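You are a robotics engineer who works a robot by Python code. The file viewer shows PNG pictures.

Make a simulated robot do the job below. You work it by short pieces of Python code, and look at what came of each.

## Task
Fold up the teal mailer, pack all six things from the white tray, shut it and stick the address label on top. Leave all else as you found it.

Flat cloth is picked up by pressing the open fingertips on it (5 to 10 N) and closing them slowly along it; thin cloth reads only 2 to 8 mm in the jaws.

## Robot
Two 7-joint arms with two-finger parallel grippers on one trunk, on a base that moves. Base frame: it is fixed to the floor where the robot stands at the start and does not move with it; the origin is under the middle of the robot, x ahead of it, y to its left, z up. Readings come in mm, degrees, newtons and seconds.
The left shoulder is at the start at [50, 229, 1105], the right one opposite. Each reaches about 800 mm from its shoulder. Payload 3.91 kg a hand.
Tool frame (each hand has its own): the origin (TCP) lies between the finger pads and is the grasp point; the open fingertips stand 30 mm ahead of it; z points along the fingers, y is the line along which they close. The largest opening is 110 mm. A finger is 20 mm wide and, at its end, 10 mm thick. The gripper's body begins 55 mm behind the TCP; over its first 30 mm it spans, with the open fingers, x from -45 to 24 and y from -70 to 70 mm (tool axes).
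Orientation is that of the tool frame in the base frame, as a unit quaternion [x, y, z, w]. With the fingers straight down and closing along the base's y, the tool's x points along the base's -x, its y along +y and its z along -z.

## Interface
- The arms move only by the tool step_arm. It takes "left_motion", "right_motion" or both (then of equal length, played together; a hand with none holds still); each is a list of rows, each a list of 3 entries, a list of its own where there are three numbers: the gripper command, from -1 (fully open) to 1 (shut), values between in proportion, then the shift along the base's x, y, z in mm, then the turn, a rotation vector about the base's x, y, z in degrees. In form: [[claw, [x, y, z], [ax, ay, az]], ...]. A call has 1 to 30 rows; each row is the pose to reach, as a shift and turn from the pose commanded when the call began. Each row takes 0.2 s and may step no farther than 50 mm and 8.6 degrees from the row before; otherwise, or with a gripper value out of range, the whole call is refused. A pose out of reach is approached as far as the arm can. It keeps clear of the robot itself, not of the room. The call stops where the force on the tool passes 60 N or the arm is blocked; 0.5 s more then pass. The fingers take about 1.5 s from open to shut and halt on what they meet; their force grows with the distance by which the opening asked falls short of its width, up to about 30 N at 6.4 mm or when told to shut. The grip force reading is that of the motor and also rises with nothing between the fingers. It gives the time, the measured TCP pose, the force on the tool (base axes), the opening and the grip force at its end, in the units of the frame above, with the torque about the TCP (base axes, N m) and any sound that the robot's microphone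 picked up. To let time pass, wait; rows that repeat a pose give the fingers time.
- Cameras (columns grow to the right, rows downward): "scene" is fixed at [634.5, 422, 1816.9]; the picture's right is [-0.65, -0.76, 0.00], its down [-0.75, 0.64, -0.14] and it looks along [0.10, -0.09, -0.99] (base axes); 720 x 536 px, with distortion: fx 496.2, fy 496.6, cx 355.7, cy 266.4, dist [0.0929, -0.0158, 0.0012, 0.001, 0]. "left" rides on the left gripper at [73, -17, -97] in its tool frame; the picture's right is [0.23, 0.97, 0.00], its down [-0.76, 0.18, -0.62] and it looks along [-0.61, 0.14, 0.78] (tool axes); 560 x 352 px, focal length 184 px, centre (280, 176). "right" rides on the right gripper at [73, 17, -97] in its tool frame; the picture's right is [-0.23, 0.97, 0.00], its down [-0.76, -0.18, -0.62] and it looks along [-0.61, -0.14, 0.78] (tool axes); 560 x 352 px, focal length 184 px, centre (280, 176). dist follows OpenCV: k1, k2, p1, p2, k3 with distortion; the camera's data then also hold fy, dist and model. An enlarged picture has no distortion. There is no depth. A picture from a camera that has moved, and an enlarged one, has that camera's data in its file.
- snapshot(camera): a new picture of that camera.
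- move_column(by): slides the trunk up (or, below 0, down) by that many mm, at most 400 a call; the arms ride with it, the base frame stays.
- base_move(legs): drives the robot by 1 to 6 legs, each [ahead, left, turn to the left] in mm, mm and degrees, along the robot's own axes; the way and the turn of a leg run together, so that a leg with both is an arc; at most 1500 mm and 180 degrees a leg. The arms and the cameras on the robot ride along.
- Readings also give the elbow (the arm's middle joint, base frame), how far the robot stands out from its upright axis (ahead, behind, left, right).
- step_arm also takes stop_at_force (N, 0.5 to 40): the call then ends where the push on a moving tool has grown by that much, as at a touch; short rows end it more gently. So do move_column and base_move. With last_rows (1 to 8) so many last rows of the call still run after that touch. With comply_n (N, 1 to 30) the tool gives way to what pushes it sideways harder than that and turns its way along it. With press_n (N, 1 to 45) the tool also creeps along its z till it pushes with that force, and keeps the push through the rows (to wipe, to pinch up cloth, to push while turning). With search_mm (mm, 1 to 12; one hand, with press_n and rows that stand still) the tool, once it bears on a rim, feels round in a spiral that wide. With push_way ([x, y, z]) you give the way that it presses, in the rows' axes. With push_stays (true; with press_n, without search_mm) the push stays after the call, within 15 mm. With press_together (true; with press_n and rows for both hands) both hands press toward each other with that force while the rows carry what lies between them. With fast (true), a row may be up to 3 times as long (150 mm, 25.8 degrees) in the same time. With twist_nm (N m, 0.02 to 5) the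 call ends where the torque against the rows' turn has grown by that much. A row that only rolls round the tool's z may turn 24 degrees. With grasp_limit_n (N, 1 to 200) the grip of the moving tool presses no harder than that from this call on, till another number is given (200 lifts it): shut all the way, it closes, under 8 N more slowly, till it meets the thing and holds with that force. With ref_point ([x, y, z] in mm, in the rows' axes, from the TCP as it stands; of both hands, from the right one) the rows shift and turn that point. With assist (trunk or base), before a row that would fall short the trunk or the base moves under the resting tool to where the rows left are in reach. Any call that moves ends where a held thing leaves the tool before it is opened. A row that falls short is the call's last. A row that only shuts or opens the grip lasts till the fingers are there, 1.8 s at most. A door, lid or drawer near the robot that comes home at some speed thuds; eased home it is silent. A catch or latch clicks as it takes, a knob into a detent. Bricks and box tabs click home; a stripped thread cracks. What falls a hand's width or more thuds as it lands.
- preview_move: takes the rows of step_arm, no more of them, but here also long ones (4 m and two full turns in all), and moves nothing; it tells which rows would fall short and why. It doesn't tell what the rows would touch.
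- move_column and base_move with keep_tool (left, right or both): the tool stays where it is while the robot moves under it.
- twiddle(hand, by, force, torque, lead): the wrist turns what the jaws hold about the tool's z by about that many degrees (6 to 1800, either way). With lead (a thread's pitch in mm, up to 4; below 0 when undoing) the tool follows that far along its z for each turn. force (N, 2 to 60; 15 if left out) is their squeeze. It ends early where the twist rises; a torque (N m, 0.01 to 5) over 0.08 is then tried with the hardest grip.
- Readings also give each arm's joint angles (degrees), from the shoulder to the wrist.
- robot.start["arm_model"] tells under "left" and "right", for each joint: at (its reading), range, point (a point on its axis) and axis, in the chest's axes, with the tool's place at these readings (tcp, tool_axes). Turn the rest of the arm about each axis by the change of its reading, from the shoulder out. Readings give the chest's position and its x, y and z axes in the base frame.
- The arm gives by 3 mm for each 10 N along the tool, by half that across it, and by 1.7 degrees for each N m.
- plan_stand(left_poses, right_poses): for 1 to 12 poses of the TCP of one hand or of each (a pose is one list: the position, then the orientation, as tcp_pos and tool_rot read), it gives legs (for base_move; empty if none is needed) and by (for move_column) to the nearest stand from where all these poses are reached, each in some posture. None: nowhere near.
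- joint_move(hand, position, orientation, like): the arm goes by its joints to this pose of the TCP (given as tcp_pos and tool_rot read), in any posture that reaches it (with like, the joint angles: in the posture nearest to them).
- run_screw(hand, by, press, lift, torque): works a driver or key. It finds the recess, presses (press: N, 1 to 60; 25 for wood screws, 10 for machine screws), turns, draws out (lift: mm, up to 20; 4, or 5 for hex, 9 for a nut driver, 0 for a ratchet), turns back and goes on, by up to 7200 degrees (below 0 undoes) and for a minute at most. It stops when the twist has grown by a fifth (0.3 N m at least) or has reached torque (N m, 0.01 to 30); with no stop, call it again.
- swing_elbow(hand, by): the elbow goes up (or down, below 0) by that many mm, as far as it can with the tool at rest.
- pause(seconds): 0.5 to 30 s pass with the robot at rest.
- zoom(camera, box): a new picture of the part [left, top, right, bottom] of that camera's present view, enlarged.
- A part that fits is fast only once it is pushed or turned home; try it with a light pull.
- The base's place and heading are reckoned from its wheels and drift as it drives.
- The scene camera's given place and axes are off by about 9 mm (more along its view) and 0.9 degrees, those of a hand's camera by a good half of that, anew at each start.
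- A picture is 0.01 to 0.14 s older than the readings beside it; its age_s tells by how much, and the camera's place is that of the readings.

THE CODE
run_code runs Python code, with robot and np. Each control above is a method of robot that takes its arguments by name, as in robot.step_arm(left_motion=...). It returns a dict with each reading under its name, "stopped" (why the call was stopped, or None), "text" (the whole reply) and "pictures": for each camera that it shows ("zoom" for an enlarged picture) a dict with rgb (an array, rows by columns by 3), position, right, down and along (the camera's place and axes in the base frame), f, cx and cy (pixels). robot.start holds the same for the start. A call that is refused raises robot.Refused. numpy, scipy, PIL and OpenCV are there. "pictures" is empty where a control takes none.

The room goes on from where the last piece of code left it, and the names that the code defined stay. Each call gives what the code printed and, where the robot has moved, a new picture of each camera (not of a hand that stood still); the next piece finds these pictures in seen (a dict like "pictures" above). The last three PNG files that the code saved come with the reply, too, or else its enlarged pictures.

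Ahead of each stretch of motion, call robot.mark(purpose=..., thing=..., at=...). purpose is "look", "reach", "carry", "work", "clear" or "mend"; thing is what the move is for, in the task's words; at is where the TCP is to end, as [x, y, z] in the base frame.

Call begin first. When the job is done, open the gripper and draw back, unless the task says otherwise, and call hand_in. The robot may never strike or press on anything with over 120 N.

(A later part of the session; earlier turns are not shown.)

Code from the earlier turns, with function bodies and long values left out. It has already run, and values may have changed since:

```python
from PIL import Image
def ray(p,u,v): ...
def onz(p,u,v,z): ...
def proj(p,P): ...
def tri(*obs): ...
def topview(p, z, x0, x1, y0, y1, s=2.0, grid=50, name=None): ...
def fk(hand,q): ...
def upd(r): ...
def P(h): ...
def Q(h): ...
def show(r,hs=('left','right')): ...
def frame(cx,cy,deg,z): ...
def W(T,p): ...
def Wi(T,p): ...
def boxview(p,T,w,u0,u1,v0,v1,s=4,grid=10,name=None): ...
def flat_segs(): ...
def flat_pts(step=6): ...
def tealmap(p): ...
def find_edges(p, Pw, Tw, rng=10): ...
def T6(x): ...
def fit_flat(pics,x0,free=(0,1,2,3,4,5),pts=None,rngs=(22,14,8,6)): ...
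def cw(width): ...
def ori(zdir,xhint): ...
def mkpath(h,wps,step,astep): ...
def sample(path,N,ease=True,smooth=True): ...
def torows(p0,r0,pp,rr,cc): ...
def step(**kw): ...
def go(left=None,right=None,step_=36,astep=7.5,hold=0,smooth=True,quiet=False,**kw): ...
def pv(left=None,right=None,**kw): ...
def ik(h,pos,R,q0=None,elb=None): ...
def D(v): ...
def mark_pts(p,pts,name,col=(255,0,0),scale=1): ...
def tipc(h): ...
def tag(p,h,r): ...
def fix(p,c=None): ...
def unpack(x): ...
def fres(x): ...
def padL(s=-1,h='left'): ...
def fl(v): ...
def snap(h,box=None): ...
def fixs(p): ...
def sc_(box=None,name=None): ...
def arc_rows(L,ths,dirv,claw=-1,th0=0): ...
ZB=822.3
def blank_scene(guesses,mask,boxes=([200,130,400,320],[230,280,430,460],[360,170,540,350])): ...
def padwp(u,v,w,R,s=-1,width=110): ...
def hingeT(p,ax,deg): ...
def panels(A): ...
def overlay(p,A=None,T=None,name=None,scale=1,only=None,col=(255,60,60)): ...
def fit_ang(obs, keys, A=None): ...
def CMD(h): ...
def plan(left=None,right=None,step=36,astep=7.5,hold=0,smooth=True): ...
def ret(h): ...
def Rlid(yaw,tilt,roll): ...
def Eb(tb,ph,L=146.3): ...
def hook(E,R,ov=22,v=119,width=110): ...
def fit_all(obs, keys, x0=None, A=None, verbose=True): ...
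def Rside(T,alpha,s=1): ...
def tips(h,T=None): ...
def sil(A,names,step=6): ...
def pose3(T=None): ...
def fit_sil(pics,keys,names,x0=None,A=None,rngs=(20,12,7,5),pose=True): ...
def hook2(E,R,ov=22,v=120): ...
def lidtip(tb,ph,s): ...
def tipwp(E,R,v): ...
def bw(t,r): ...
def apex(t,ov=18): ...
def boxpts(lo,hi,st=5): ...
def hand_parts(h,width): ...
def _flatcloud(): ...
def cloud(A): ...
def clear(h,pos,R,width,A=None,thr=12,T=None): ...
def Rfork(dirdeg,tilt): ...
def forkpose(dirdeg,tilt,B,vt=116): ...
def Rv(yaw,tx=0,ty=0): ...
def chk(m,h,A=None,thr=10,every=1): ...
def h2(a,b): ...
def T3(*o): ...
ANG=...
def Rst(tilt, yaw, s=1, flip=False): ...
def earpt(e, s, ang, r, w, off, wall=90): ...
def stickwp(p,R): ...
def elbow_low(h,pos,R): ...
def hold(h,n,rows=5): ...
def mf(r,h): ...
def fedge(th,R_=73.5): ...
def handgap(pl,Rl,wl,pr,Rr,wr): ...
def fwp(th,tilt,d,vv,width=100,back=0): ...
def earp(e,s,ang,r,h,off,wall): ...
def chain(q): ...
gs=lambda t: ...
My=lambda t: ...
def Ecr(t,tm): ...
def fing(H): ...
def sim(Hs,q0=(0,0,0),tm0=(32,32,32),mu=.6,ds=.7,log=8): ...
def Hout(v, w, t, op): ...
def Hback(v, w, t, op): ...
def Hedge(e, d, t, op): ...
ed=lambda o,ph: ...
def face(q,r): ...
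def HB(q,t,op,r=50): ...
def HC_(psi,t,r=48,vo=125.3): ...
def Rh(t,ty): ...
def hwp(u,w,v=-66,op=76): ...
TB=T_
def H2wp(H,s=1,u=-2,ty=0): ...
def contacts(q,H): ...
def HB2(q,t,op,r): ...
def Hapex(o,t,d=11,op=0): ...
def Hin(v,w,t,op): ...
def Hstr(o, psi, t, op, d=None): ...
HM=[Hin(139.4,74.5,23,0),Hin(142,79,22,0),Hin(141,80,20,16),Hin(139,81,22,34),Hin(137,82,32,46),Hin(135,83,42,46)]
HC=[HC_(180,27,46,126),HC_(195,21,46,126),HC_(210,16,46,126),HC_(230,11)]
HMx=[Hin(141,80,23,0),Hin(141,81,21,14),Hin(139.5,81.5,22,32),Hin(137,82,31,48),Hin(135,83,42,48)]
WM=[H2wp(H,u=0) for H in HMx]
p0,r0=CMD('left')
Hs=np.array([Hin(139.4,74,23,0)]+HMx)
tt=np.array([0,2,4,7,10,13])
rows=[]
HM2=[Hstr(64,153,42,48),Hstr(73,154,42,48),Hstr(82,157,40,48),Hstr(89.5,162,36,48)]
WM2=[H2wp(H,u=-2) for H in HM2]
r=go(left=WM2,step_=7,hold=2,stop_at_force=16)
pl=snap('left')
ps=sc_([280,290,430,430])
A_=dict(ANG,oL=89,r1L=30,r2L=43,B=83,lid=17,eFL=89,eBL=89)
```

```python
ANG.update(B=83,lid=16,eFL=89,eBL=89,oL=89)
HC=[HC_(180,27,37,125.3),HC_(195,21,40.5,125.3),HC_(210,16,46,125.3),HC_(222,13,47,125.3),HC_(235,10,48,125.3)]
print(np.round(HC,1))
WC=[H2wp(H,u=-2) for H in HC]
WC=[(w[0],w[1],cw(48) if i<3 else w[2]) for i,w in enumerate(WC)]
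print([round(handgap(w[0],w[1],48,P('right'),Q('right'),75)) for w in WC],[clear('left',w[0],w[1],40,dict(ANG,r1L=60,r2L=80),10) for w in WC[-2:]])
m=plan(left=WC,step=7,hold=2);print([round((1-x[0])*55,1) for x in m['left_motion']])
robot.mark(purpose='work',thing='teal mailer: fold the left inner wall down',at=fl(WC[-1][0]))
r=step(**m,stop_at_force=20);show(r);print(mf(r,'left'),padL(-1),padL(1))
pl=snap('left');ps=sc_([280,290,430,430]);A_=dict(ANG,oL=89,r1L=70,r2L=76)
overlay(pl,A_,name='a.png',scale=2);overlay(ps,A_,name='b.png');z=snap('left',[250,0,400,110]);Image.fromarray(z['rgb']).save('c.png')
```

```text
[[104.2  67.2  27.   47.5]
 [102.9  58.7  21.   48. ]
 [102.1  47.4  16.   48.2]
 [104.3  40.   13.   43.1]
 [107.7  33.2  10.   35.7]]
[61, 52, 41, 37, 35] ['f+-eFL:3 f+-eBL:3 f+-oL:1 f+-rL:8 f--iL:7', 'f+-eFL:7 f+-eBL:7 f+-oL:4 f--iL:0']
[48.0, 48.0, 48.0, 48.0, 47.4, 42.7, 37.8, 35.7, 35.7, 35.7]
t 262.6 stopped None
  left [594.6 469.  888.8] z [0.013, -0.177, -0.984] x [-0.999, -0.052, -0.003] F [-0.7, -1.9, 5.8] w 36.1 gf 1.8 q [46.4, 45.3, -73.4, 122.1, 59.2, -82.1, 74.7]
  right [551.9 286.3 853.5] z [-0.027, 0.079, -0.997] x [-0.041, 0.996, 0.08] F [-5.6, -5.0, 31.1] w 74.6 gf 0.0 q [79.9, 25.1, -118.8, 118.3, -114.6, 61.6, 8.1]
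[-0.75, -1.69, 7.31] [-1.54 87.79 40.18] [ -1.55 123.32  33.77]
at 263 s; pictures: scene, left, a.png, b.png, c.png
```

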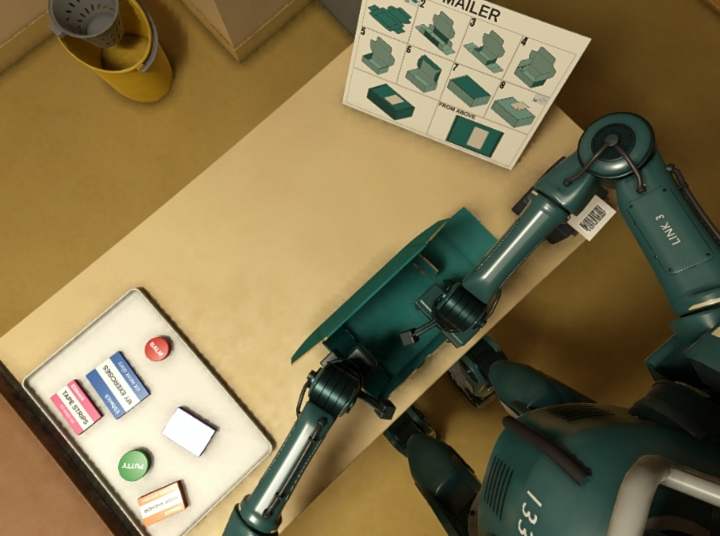

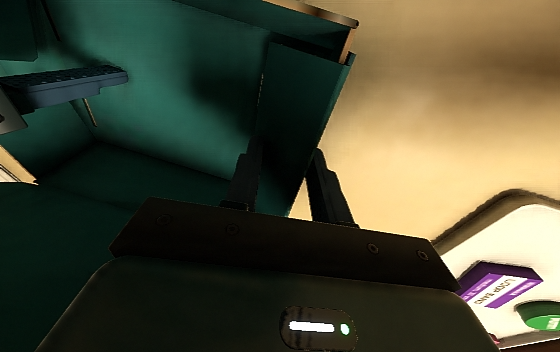

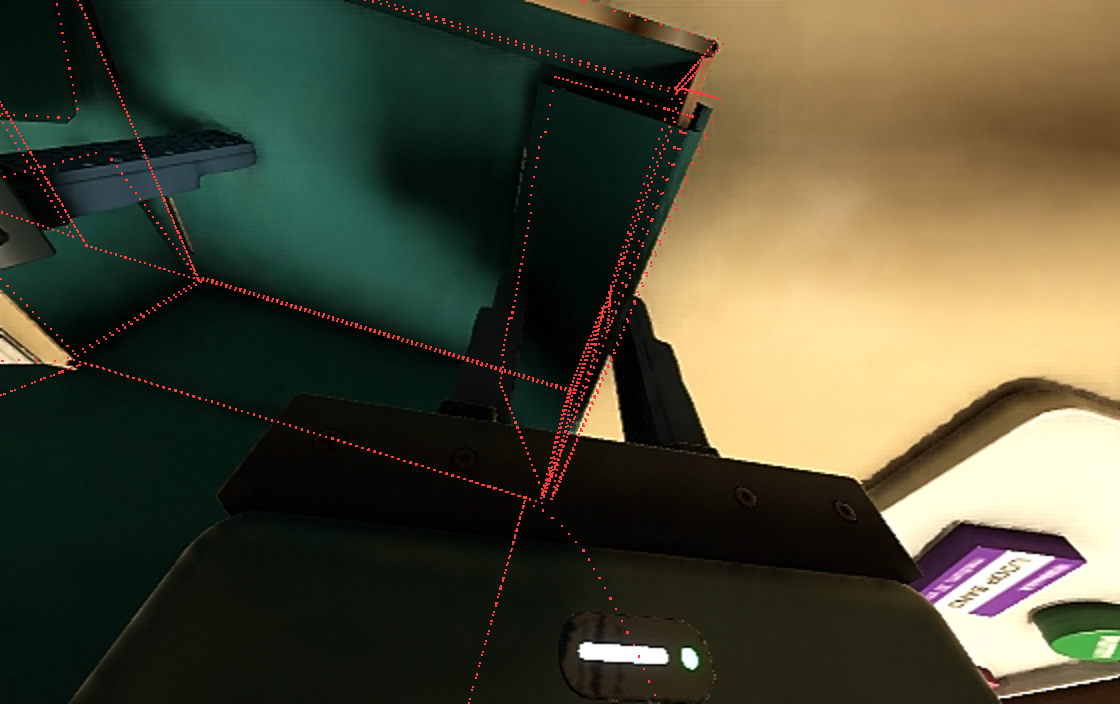

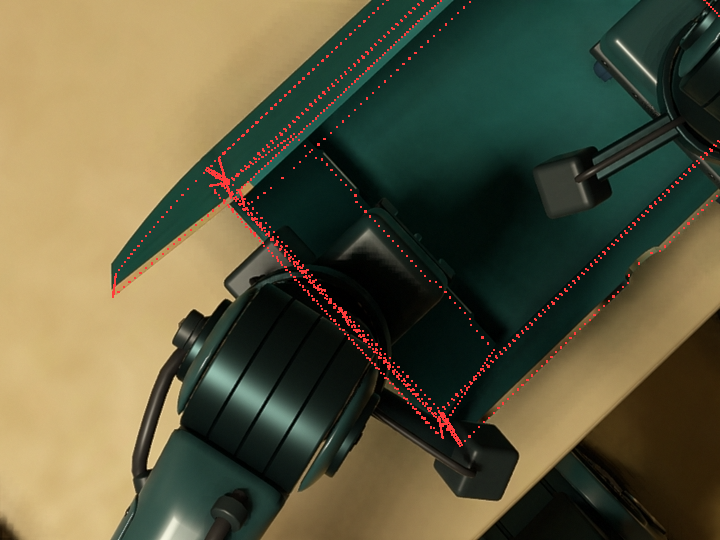

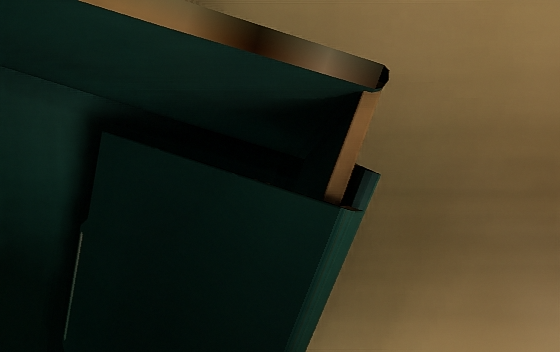

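```python
w_prev=H2wp(HC[-1],u=-2)
Hs=np.array([HC[-1],HC_(250,6,49,125.2),HC_(262,2,50,125),HC_(270,0,50,124.7)]);ops=Hs[:,3];rows=[]
for op in (31.5,27,22.5,18.5,14.5,11):
    H=[np.interp(-op,-ops,Hs[:,k]) for k in range(4)];w=H2wp(H,u=-2)
    rows.append([cw(op),fl(w[0]-w_prev[0]),fl(np.degrees((w[1]*w_prev[1].inv()).as_rotvec()))])
w=H2wp(Hs[-1],u=-2);last=[fl(w[0]-w_prev[0]),fl(np.degrees((w[1]*w_prev[1].inv()).as_rotvec()))]
rows+=[[cw(6)]+last,[1]+last,[1]+last,[1]+last]
robot.mark(purpose='work',thing='teal mailer: press the left inner wall out against the ears',at=fl(w[0]))
r=step(left_motion=rows,stop_at_force=30);show(r);print(r['text'][-700:]);print(mf(r,'left'),padL(-1),padL(1))
pl=snap('left');A_=dict(ANG,oL=90,r1L=90,r2L=90)
overlay(pl,A_,name='a.png',scale=2);z=snap('left',[270,0,400,110]);Image.fromarray(z['rgb']).save('c.png')
```

```text
t 265.4 stopped None
  left [592.8 476.4 880. ] z [0.004, 0.0, -1.0] x [-0.999, -0.052, -0.004] F [1.1, -4.0, 6.2] w 8.5 gf 30.2 q [48.6, 40.5, -77.0, 119.8, 55.7, -91.8, 78.0]
  right [552.8 287.1 854.4] z [-0.027, 0.081, -0.996] x [-0.04, 0.996, 0.082] F [-5.4, -3.6, 30.4] w 74.6 gf 0.0 q [79.9, 25.1, -118.8, 118.3, -114.6, 61.6, 8.0]
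tcp_pos: [552.8, 287.1, 854.4]
right_tool_rot: [0.692, 0.721, 0.02, -0.038]
right_force: [-5.4, -3.6, 30.4]
right_mean force: [-5.63, -4.96, 31.26]
right_still pressing with: 32
right_wrist_torque: [-0.31, -1.06, -0.23]
right_grip_width: 74.6
right_gripper_force: 0.0
right_joint angles: [79.9, 25.1, -118.8, 118.3, -114.6, 61.6, 8.0]
right_elbow: [594.1, 4.3, 1170.5]
left joints allow a turn about the tool's z of: [270.0, -120.0]
trunk travel left (down, up): [-452.0, 51.0]
robot x, y, heading: [260.0, 346.4, -0.2]
stands out: [393.0, 295.0, 479.0, 412.0]
chest position: [260.1, 346.9, 1230.8]
chest axes: [[1.0, -0.0013, 0.0023], [0.0013, 1.0, 0.0006], [-0.0023, -0.0006, 1.0]]
stops so far: 1
[1.08, -5.9, 6.94] [ -2.94 114.11  27.7 ] [ -2.95 122.61  27.7 ]
at 266 s; pictures: scene, left, a.png, c.png
```

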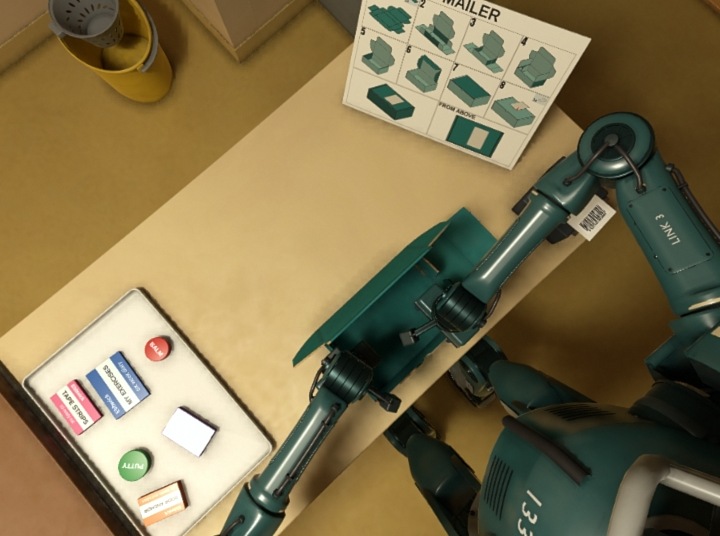

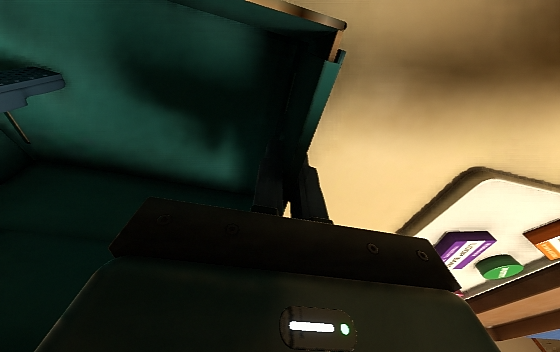

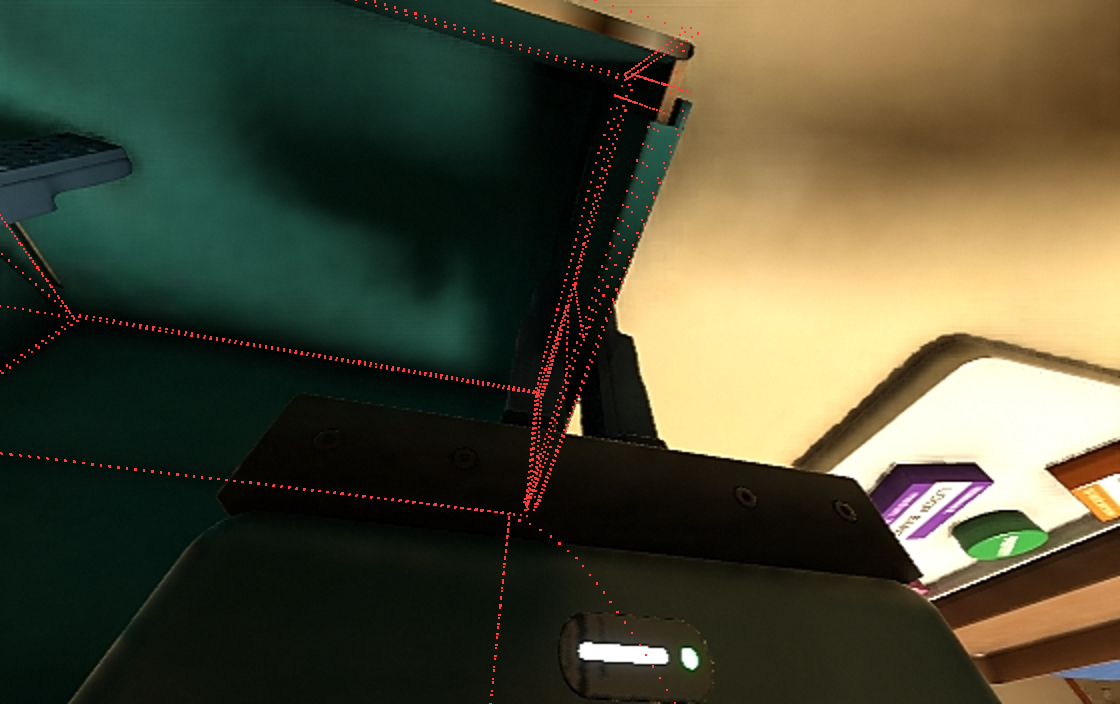

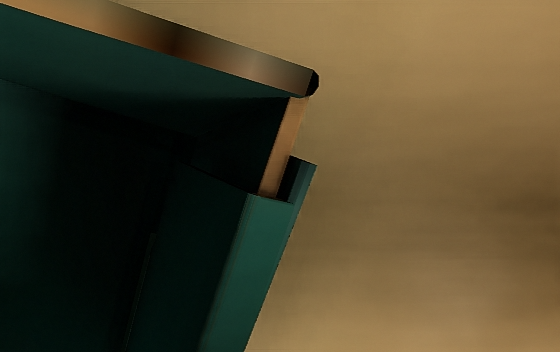

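```python
print(r['text'][:900]);print([k for k in r])
def bright(p,name,g=0.45,A=None,only=None):
    im=(255*(p['rgb']/255.)**g).astype(np.uint8);q=dict(p);q['rgb']=im
    if A: overlay(q,A,name=name,only=only)
    else: Image.fromarray(im).save(name)
z=snap('left',[265,30,345,130]);bright(z,'a.png')
z2=snap('left',[270,30,350,90]);bright(z2,'b.png',A=A_,only=['iL','base'])
z3=sc_([320,345,400,405]);bright(z3,'c.png',.6)
```

```text
time: 265.4
left_tcp_pos: [592.8, 476.4, 880.0]
left_tool_rot: [-0.026, 1.0, 0.0, 0.002]
left_force: [1.1, -4.0, 6.2]
left_mean force: [1.08, -5.9, 6.94]
left_wrist_torque: [0.0, 0.01, -0.03]
left_grip_width: 8.5
left_gripper_force: 30.2
left_joint angles: [48.6, 40.5, -77.0, 119.8, 55.7, -91.8, 78.0]
left_elbow: [498.5, 762.6, 1068.9]
right_tcp_pos: [552.8, 287.1, 854.4]
right_tool_rot: [0.692, 0.721, 0.02, -0.038]
right_force: [-5.4, -3.6, 30.4]
right_mean force: [-5.63, -4.96, 31.26]
right_still pressing with: 32
right_wrist_torque: [-0.31, -1.06, -0.23]
right_grip_width: 74.6
right_gripper_force: 0.0
right_joint angles: [79.9, 25.1, -118.8, 118.3, -114.6, 61.6, 8.0]
right_elbow: [594.1, 4.3, 1170.5]
left joints allow a turn about the tool's z of: [270.0, -120.0]
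trunk travel left (down, up): [-452.0, 51.0]
robot x, y, heading: [260.0, 346.4, -0.2]
stands out: [393.0, 295.0, 479.0, 41
['stopped', 'text', 'time', 'left_tcp_pos', 'left_tool_rot', 'left_force', 'left_mean force', 'left_wrist_torque', 'left_grip_width', 'left_gripper_force', 'left_joint angles', 'left_elbow', 'right_tcp_pos', 'right_tool_rot', 'right_force', 'right_mean force', 'right_still pressing with', 'right_wrist_torque', 'right_grip_width', 'right_gripper_force', 'right_joint angles', 'right_elbow', "left joints allow a turn about the tool's z of", 'trunk travel left (down, up)', 'robot x, y, heading', 'stands out', 'chest position', 'chest axes', 'stops so far', 'pictures']
at 266 s; pictures: a.png, b.png, c.png
```

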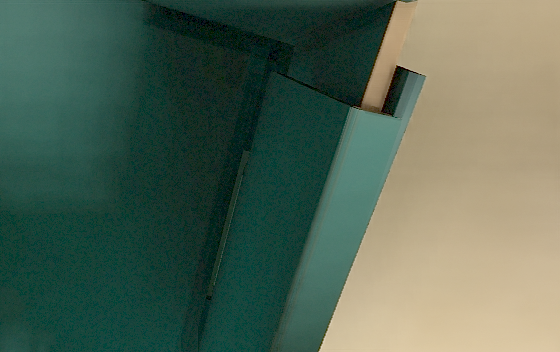

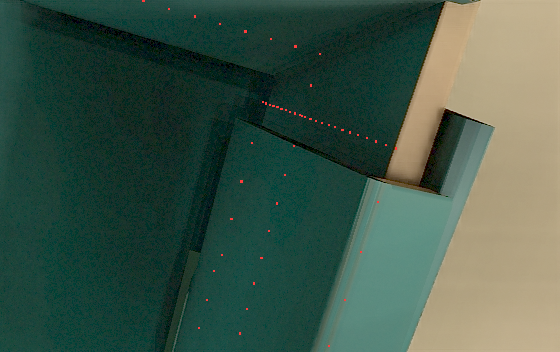

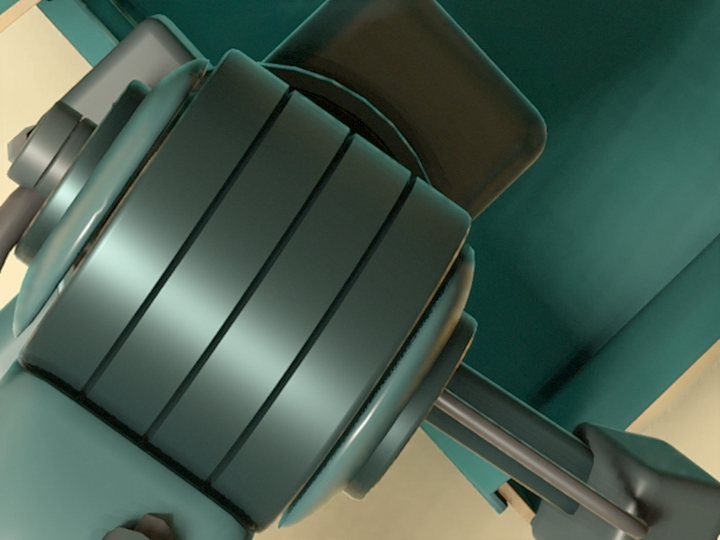

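```python
def snd(r): print('  sounds:',[l for l in r['text'].split('\n') if any(s in l.lower() for s in('sound','click','heard','thud'))])
rp=W(TB,[-3,118.5,72])-P('left')
rows=[[1,fl(D([0,-0.5*f,1.8*f])),fl(D([3.2*f,0,0]))] for f in(.35,.7,1,1,1)]
r=step(left_motion=rows,ref_point=fl(rp));show(r,['left']);snd(r);print(mf(r,'left'),padL(-1),padL(1),r['left_wrist_torque'])
z=snap('left',[265,30,345,130]);bright(z,'a.png')
```

```text
t 266.9 stopped None
  left [592.7 476.4 879.8] z [0.005, 0.02, -1.0] x [-0.999, -0.05, -0.006] F [2.0, -2.1, 0.7] w 8.6 gf 30.1 q [48.9, 39.7, -77.4, 119.5, 55.4, -93.1, 78.5]
  sounds: []
[2.77, -2.9, 0.36] [ -2.98 114.66  27.42] [ -2.97 123.26  27.59] [-1.15, -0.13, -0.03]
at 267 s; pictures: scene, a.png
```

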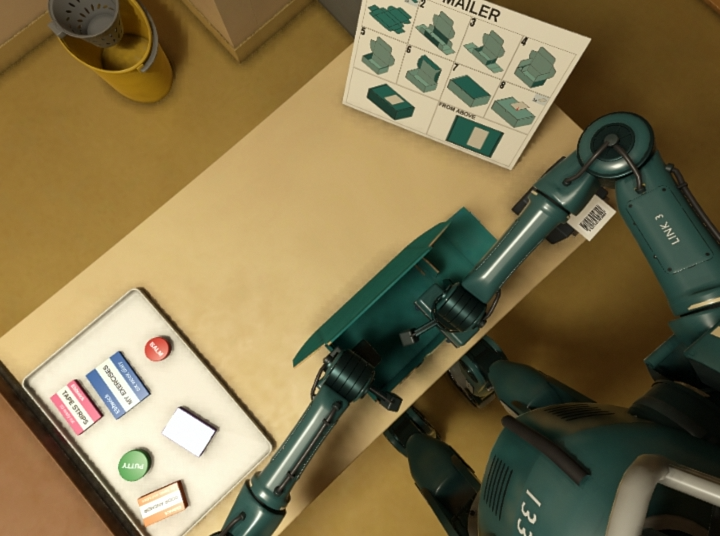

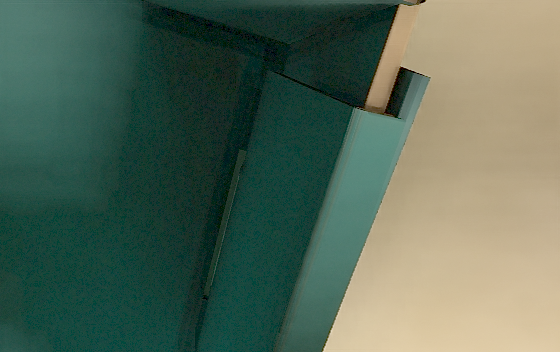

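```python
robot.mark(purpose='work',thing='teal mailer: press the left wall down till the tabs click',at=fl(P('left')+[0,0,-3]))
rows=[[1,fl(D([-0.3*f,0,-4*f])),fl(D([-2.8*f,0,0]))] for f in(.4,.8,1,1,1,1,1,1)]
r=step(left_motion=rows,ref_point=fl(rp),press_n=28,push_way=[0,0,-1]);show(r,['left']);snd(r);print(mf(r,'left'),padL(-1),padL(1),r['left_wrist_torque'])
z=snap('left',[265,30,345,130]);bright(z,'a.png')
```

```text
t 268.7 stopped None
  left [592.7 476.5 879.7] z [0.006, 0.004, -1.0] x [-0.999, -0.048, -0.006] F [0.2, 1.0, 27.1] w 8.4 gf 29.6 q [48.4, 40.2, -76.9, 119.4, 55.6, -92.2, 77.8]
  sounds: []
[-0.49, 1.38, 28.12] [ -2.99 114.38  27.38] [ -2.96 122.78  27.42] [-0.15, 0.14, 0.04]
at 269 s; pictures: scene, a.png
```

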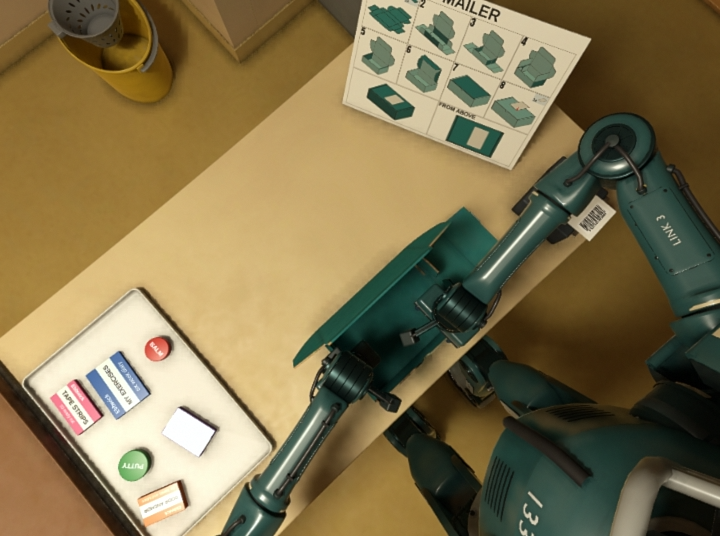

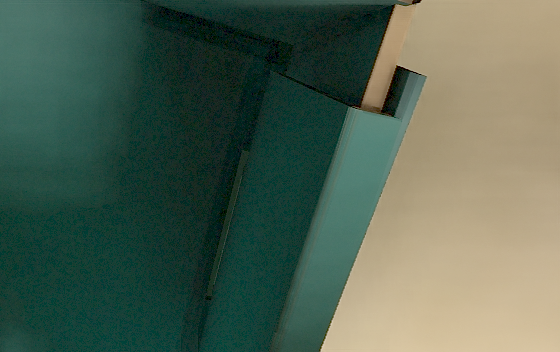

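```python
z=snap('left',[312,40,360,70]);bright(z,'a.png',.55)
print(Wi(TB,z['position']))
z2=snap('left',[280,60,330,125]);bright(z2,'b.png',.4)
pl=snap('left');bright(pl,'c.png',.5)
```

```text
[-80.02  98.01 156.83]
at 269 s; pictures: a.png, b.png, c.png
```

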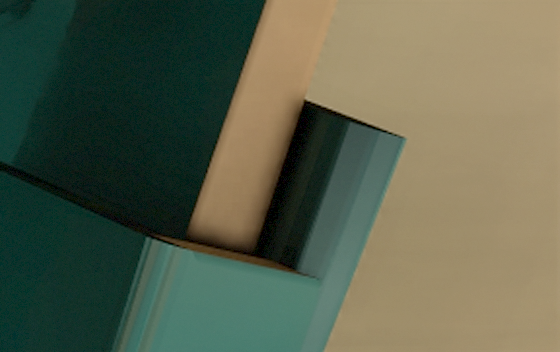

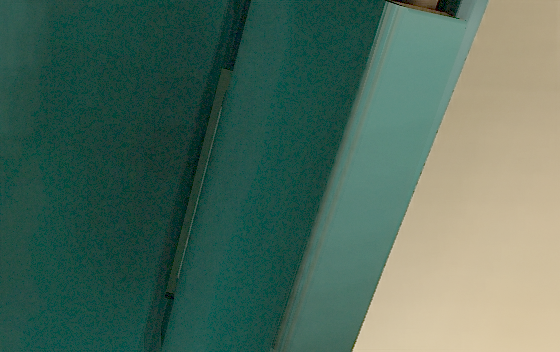

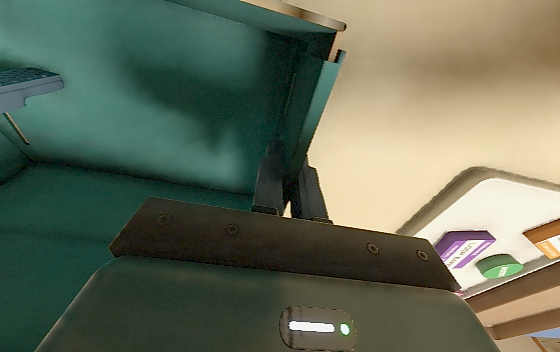

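```python
C0=Wi(TB,z['position'])
for n,(x,y) in dict(inner_top=(147,237),inner_top2=(156,238),ear_in=(188,237),ear_out=(256,251),roll_end=(322,278),outer_sil=(405,137),outer_sil2=(325,350),fillet_in=(305,100)).items():
    d=Wi(TB,onz(z,x,y,ZB+72.6));print(n,d.round(2))
for n,(x,y) in dict(slot_in=(222,70),wall_bot=(234,71),slot_in2=(166,293),wall_bot2=(178,294),wb3=(249,0),top=(385,5)).items():
    print(n,Wi(TB,onz(z2,x,y,ZB)).round(2))
```

```text
inner_top [-73.71 117.22  72.6 ]
inner_top2 [-73.75 117.52  72.6 ]
ear_in [-74.02 118.55  72.6 ]
ear_out [-74.16 120.93  72.6 ]
roll_end [-73.93 123.42  72.6 ]
outer_sil [-78.23 124.37  72.6 ]
outer_sil2 [-71.98 124.43  72.6 ]
fillet_in [-78.41 120.78  72.6 ]
slot_in [-55.42 114.57   0.  ]
wall_bot [-55.67 116.23   0.  ]
slot_in2 [-23.06 114.5    0.  ]
wall_bot2 [-23.34 116.4    0.  ]
wb3 [-64.24 115.82   0.  ]
top [-67.83 133.79   0.  ]
at 269 s; pictures: none, as the robot has not moved
```

```python
ANG.update(oL=90,r1L=60,r2L=120)
vc=(padL(1)[1]+padL(-1)[1])/2
def Pw(t,w,u=-2,v=vc): 
    R=Rv(180,0,-t);return (W(TB,[u,v,w])-R.apply([0,0,30]),R,1)
for t,w in ((16,24),(32,20),(32,12),(32,8)):
    x=Pw(t,w);print(t,w,clear('left',x[0],x[1],8.4,ANG,16),round(handgap(x[0],x[1],8.4,P('right'),Q('right'),75)))
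pv(left=[Pw(32,21),Pw(32,8)])
```

```text
16 24 f+-eFL:2 f+-eBL:2 f+-oL:0 f+-rL:0 f+-iL:4 f--eFL:6 f--eBL:6 f--oL:8 f--rL:3 f--iL:5 carriage-rL:15 carriage-iL:15 28
32 20 f+-base:15 f+-eFL:2 f+-eBL:2 f+-oL:0 f+-rL:0 f+-iL:4 f--base:15 f--eFL:6 f--eBL:6 f--oL:8 f--rL:3 f--iL:5 carriage-eFL:3 carriage-oL:2 carriage-rL:1 carriage-iL:2 body-eFL:9 body-oL:7 body-rL:5 body-iL:4 28
32 12 f+-base:7 f+-eFL:2 f+-eBL:2 f+-oL:0 f+-rL:1 f+-iL:4 f+-table:9 f--base:7 f--eFL:6 f--eBL:6 f--oL:8 f--rL:3 f--iL:5 f--table:9 carriage-eFL:1 carriage-oL:2 carriage-rL:0 carriage-iL:2 body-eFL:2 body-oL:3 body-rL:1 body-iL:1 28
32 8 f+-base:3 f+-eFL:2 f+-eBL:2 f+-oL:0 f+-rL:0 f+-iL:4 f+-table:5 f--base:3 f--eFL:6 f--eBL:6 f--oL:8 f--rL:3 f--iL:5 f--table:5 carriage-eFL:1 carriage-oL:2 carriage-rL:1 carriage-iL:2 body-F:16 body-eFL:1 body-oL:3 body-rL:1 body-iL:1 28
7 rows: every row is in reach
at 269 s; pictures: scene
```

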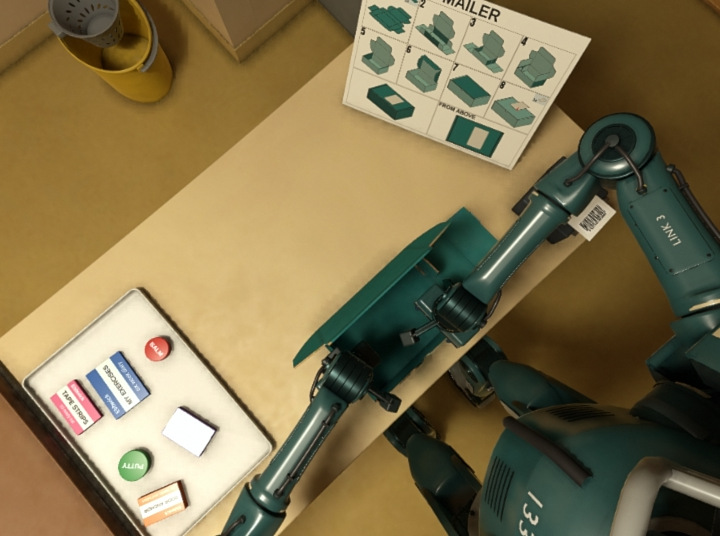

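```python
robot.mark(purpose='work',thing='teal mailer: press the left wall top down',at=fl(Pw(32,14)[0]))
m=plan(left=[Pw(0,27),Pw(16,25),Pw(32,21)],step=10,astep=5,hold=1)
r=step(**m,grasp_limit_n=7);show(r);snd(r);print(mf(r,'left'),padL(-1),padL(1),r['left_wrist_torque'])
pl=snap('left');bright(pl,'a.png',.5)
ps=sc_([300,320,410,430]);bright(ps,'b.png',.7)
```

```text
t 270.9 stopped None
  left [580.9 476.9 868.8] z [0.53, 0.027, -0.848] x [-0.846, -0.044, -0.531] F [5.7, -1.3, 8.2] w 9.0 gf 8.1 q [40.4, 42.5, -90.4, 132.3, 8.3, -91.4, 93.0]
  right [552.9 287.2 854.4] z [-0.03, 0.081, -0.996] x [-0.043, 0.996, 0.083] F [-6.2, -5.4, 32.6] w 74.2 gf 0.0 q [79.8, 25.1, -118.8, 118.2, -114.7, 61.5, 8.0]
  sounds: []
[5.7, -1.3, 8.2] [  1.   114.97  21.07] [  0.99 123.97  21.07] [0.03, -0.1, -0.08]
at 271 s; pictures: scene, left, a.png, b.png
```

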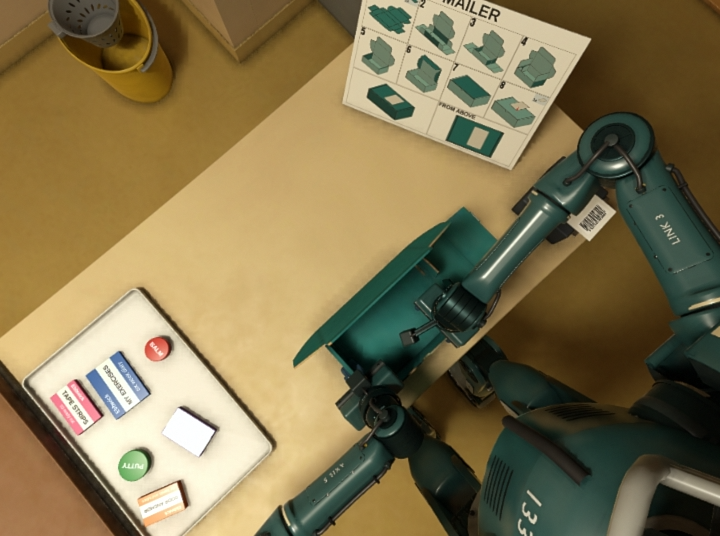

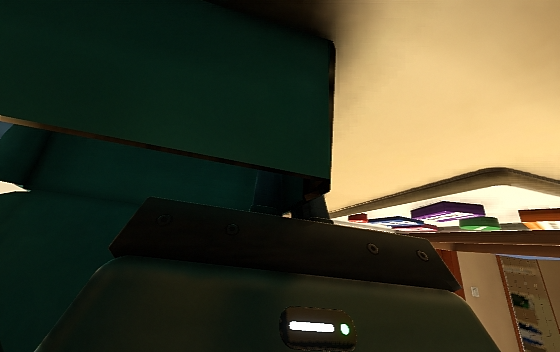

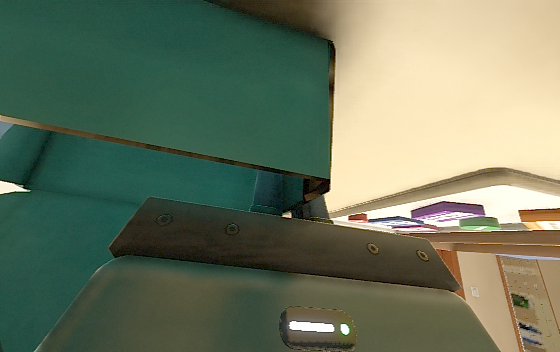

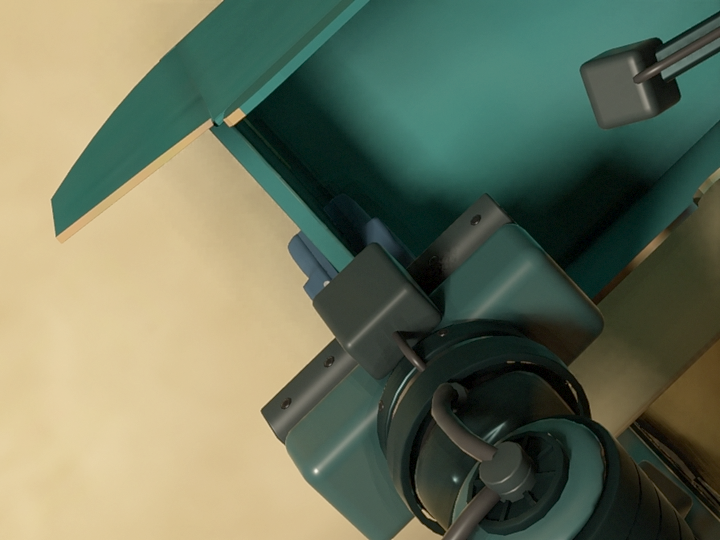

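```python
z=snap('left',[275,165,350,225]);bright(z,'a.png',.45)
r=step(left_motion=[[1,[0,0,-d_],[0,0,0]] for d_ in (2,4,6,7,7,7,7,7)],press_n=35,push_way=[0,0,-1]);show(r,['left']);snd(r);print(mf(r,'left'),padL(-1),padL(1),r['left_wrist_torque'])
z=snap('left',[275,165,350,225]);bright(z,'b.png',.45)
```

```text
t 272.7 stopped None
  left [578.2 475.5 860.1] z [0.507, 0.028, -0.861] x [-0.86, -0.05, -0.508] F [2.0, 3.0, 33.9] w 9.2 gf 8.7 q [39.7, 42.3, -90.1, 130.8, 9.3, -90.1, 92.7]
  sounds: []
[1.25, 3.62, 34.22] [ -2.43 113.68  11.96] [ -2.49 122.88  11.95] [0.09, 1.07, 0.0]
at 273 s; pictures: scene, left, a.png, b.png
```

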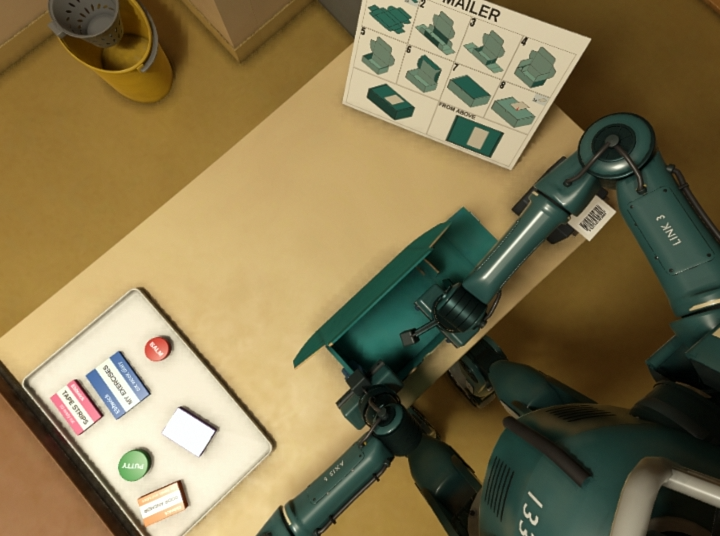

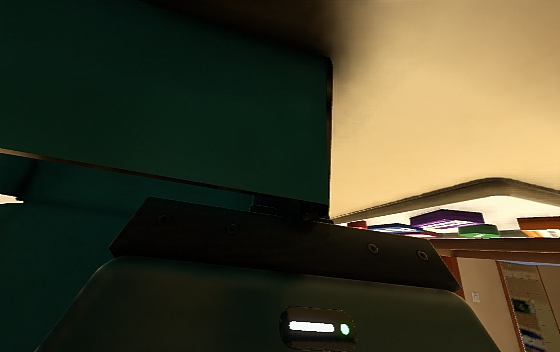

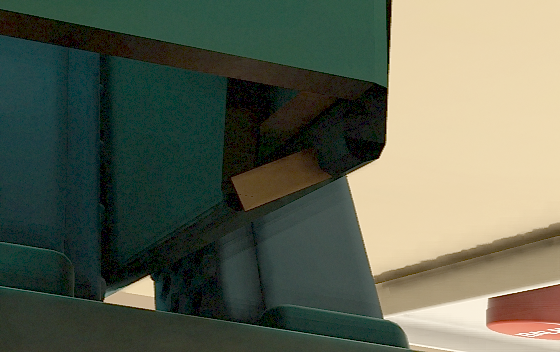

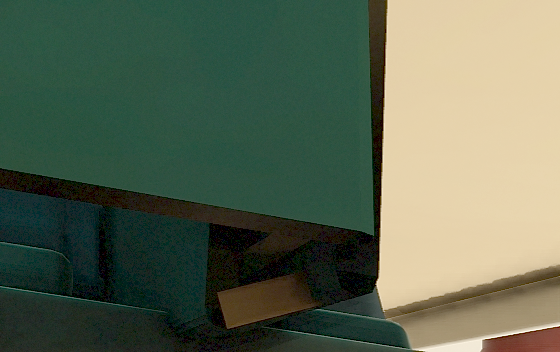

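```python
r=step(left_motion=[[1,[0,0,0],[0,0,0]]]*8,press_n=45,push_way=[0,0,-1],grasp_limit_n=200);show(r,['left']);snd(r);print(mf(r,'left'),padL(-1),padL(1),r['left_wrist_torque'])
z=snap('left',[275,165,350,225]);bright(z,'a.png',.45)
ps=sc_([315,330,365,380]);bright(ps,'b.png',.5)
```

```text
t 276.5 stopped None
  left [577.7 476.7 859. ] z [0.5, 0.032, -0.866] x [-0.864, -0.049, -0.501] F [0.2, 5.6, 44.4] w 9.1 gf 30.0 q [39.5, 42.2, -89.8, 130.5, 9.8, -90.1, 92.5]
  sounds: []
[0.7, 5.63, 43.88] [ -3.08 115.07  10.72] [ -3.14 124.17  10.75] [0.17, 1.6, -0.02]
at 277 s; pictures: scene, a.png, b.png
```

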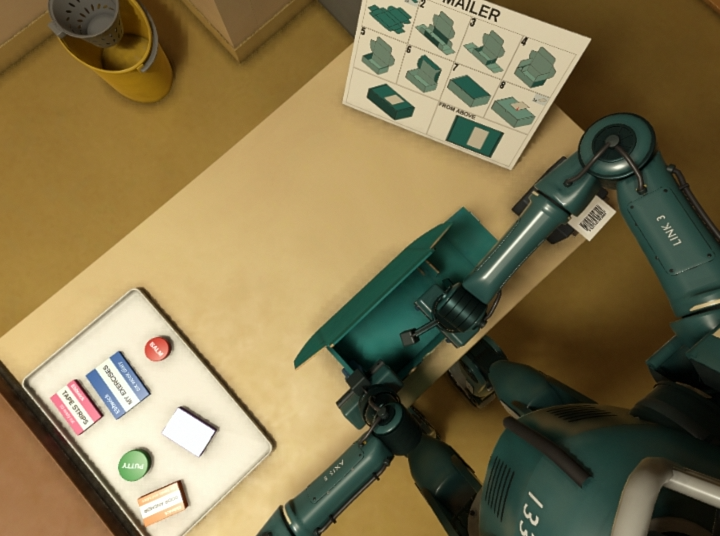

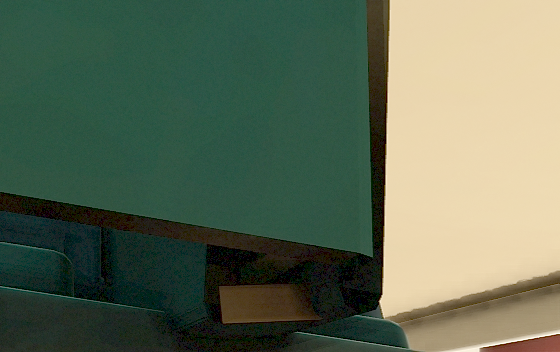

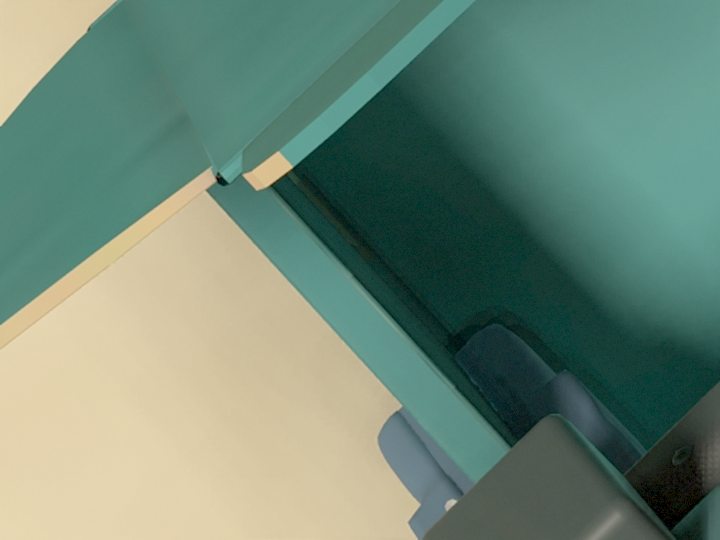

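```python
print(r['text'][:600]);print(r['text'][-400:])
pl=snap('left');pr=snap('right');ps=sc_([270,200,470,420])
overlay(ps,dict(ANG,B=85,F=84,r1L=80,r2L=100),name='a.png');overlay(pl,dict(ANG,B=85,F=84,r1L=80,r2L=100),name='b.png',scale=2);overlay(pr,dict(ANG,B=85,F=84),name='c.png',scale=2)
```

```text
time: 276.5
left_tcp_pos: [577.7, 476.7, 859.0]
left_tool_rot: [-0.028, 0.965, 0.009, 0.259]
left_force: [0.2, 5.6, 44.4]
left_mean force: [0.7, 5.63, 43.88]
left_wrist_torque: [0.17, 1.6, -0.02]
left_grip_width: 9.1
left_gripper_force: 30.0
left_joint angles: [39.5, 42.2, -89.8, 130.5, 9.8, -90.1, 92.5]
left_elbow: [466.0, 770.9, 1045.4]
right_tcp_pos: [552.7, 287.3, 854.3]
right_tool_rot: [0.691, 0.722, 0.022, -0.038]
right_force: [-4.9, -4.2, 30.4]
right_mean force: [-4.36, -4.33, 30.81]
right_still pressing with: 32
right_wrist_torque: [-0.34, -1.09, -0.18]
right_grip_width: 74.7
right_gri
 -118.8, 118.0, -114.8, 61.4, 7.9]
right_elbow: [592.0, 1.8, 1170.0]
left joints allow a turn about the tool's z of: [310.0, -130.0]
trunk travel left (down, up): [-452.0, 51.0]
robot x, y, heading: [260.0, 346.4, -0.2]
stands out: [391.0, 295.0, 480.0, 412.0]
chest position: [258.0, 346.2, 1230.7]
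chest axes: [[1.0, -0.0013, 0.0041], [0.0013, 1.0, 0.0005], [-0.0041, -0.0005, 1.0]]
stops so far: 1
at 277 s; pictures: a.png, b.png, c.png
```

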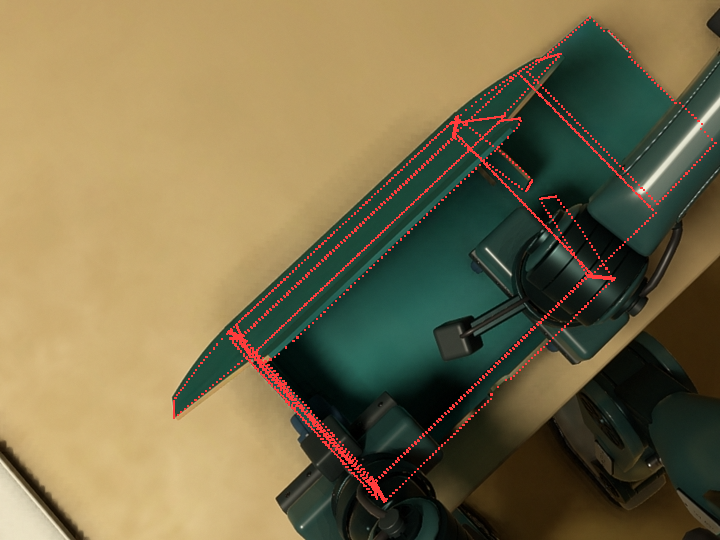

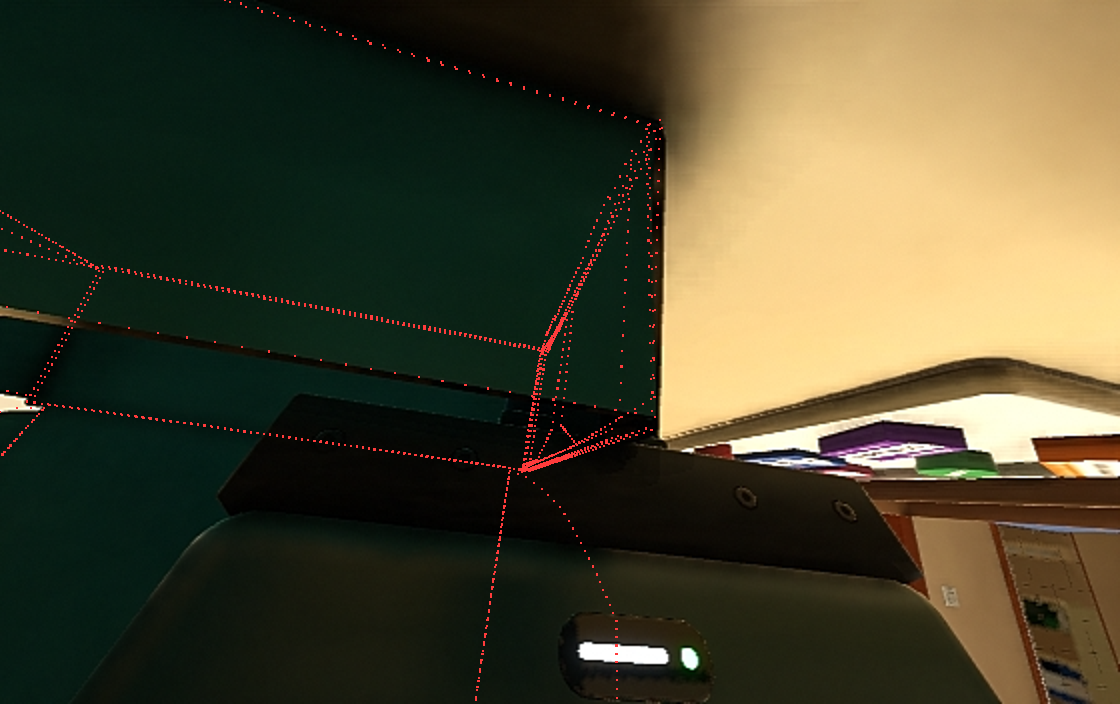

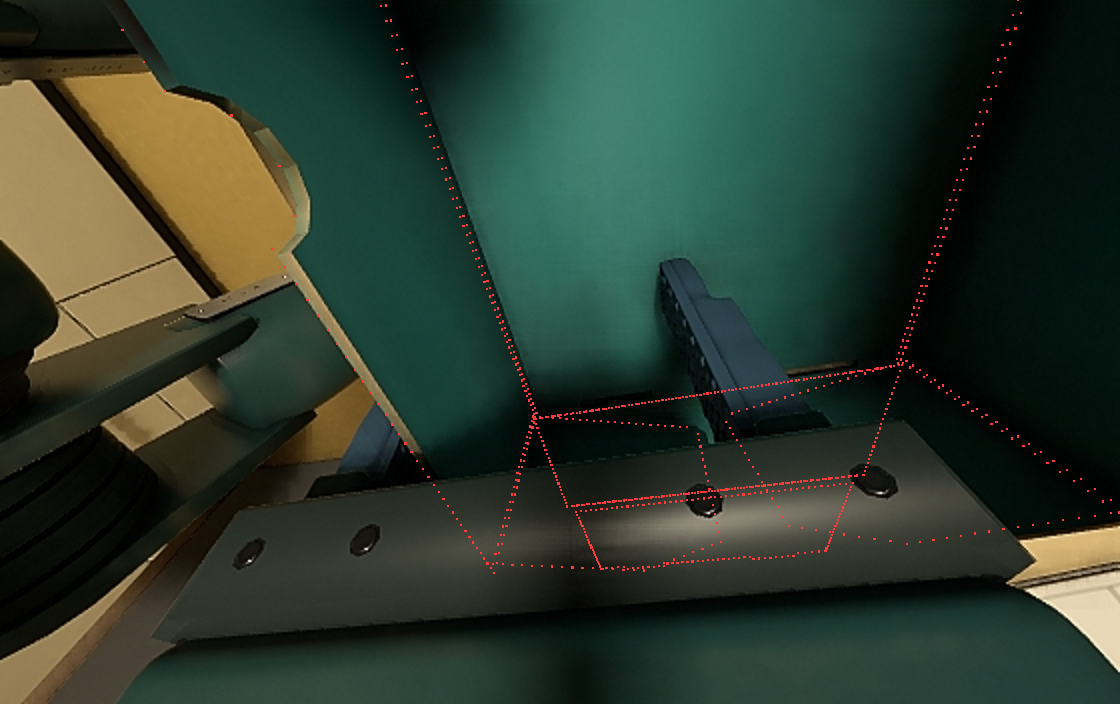

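```python
r=step(left_motion=[[1,[0,0,0],[0,0,0]]]*8,press_n=45,push_way=[0,0,-1],grasp_limit_n=8);show(r,['left']);snd(r);print(mf(r,'left'),padL(-1),padL(1),r['left_wrist_torque'])
z=snap('left',[275,165,350,225]);bright(z,'a.png',.45)
```

```text
t 278.5 stopped None
  left [578.3 476.4 857.7] z [0.498, 0.028, -0.867] x [-0.865, -0.052, -0.499] F [1.7, 5.7, 45.1] w 9.7 gf 9.0 q [39.4, 42.3, -89.7, 130.4, 10.0, -89.8, 92.6]
  SOUND heard click, click
  sounds: ['heard: click, click']
[0.72, 5.26, 43.81] [ -2.55 114.34   9.4 ] [ -2.63 124.04   9.39] [0.14, 1.65, 0.01]
at 279 s; pictures: scene, a.png
```

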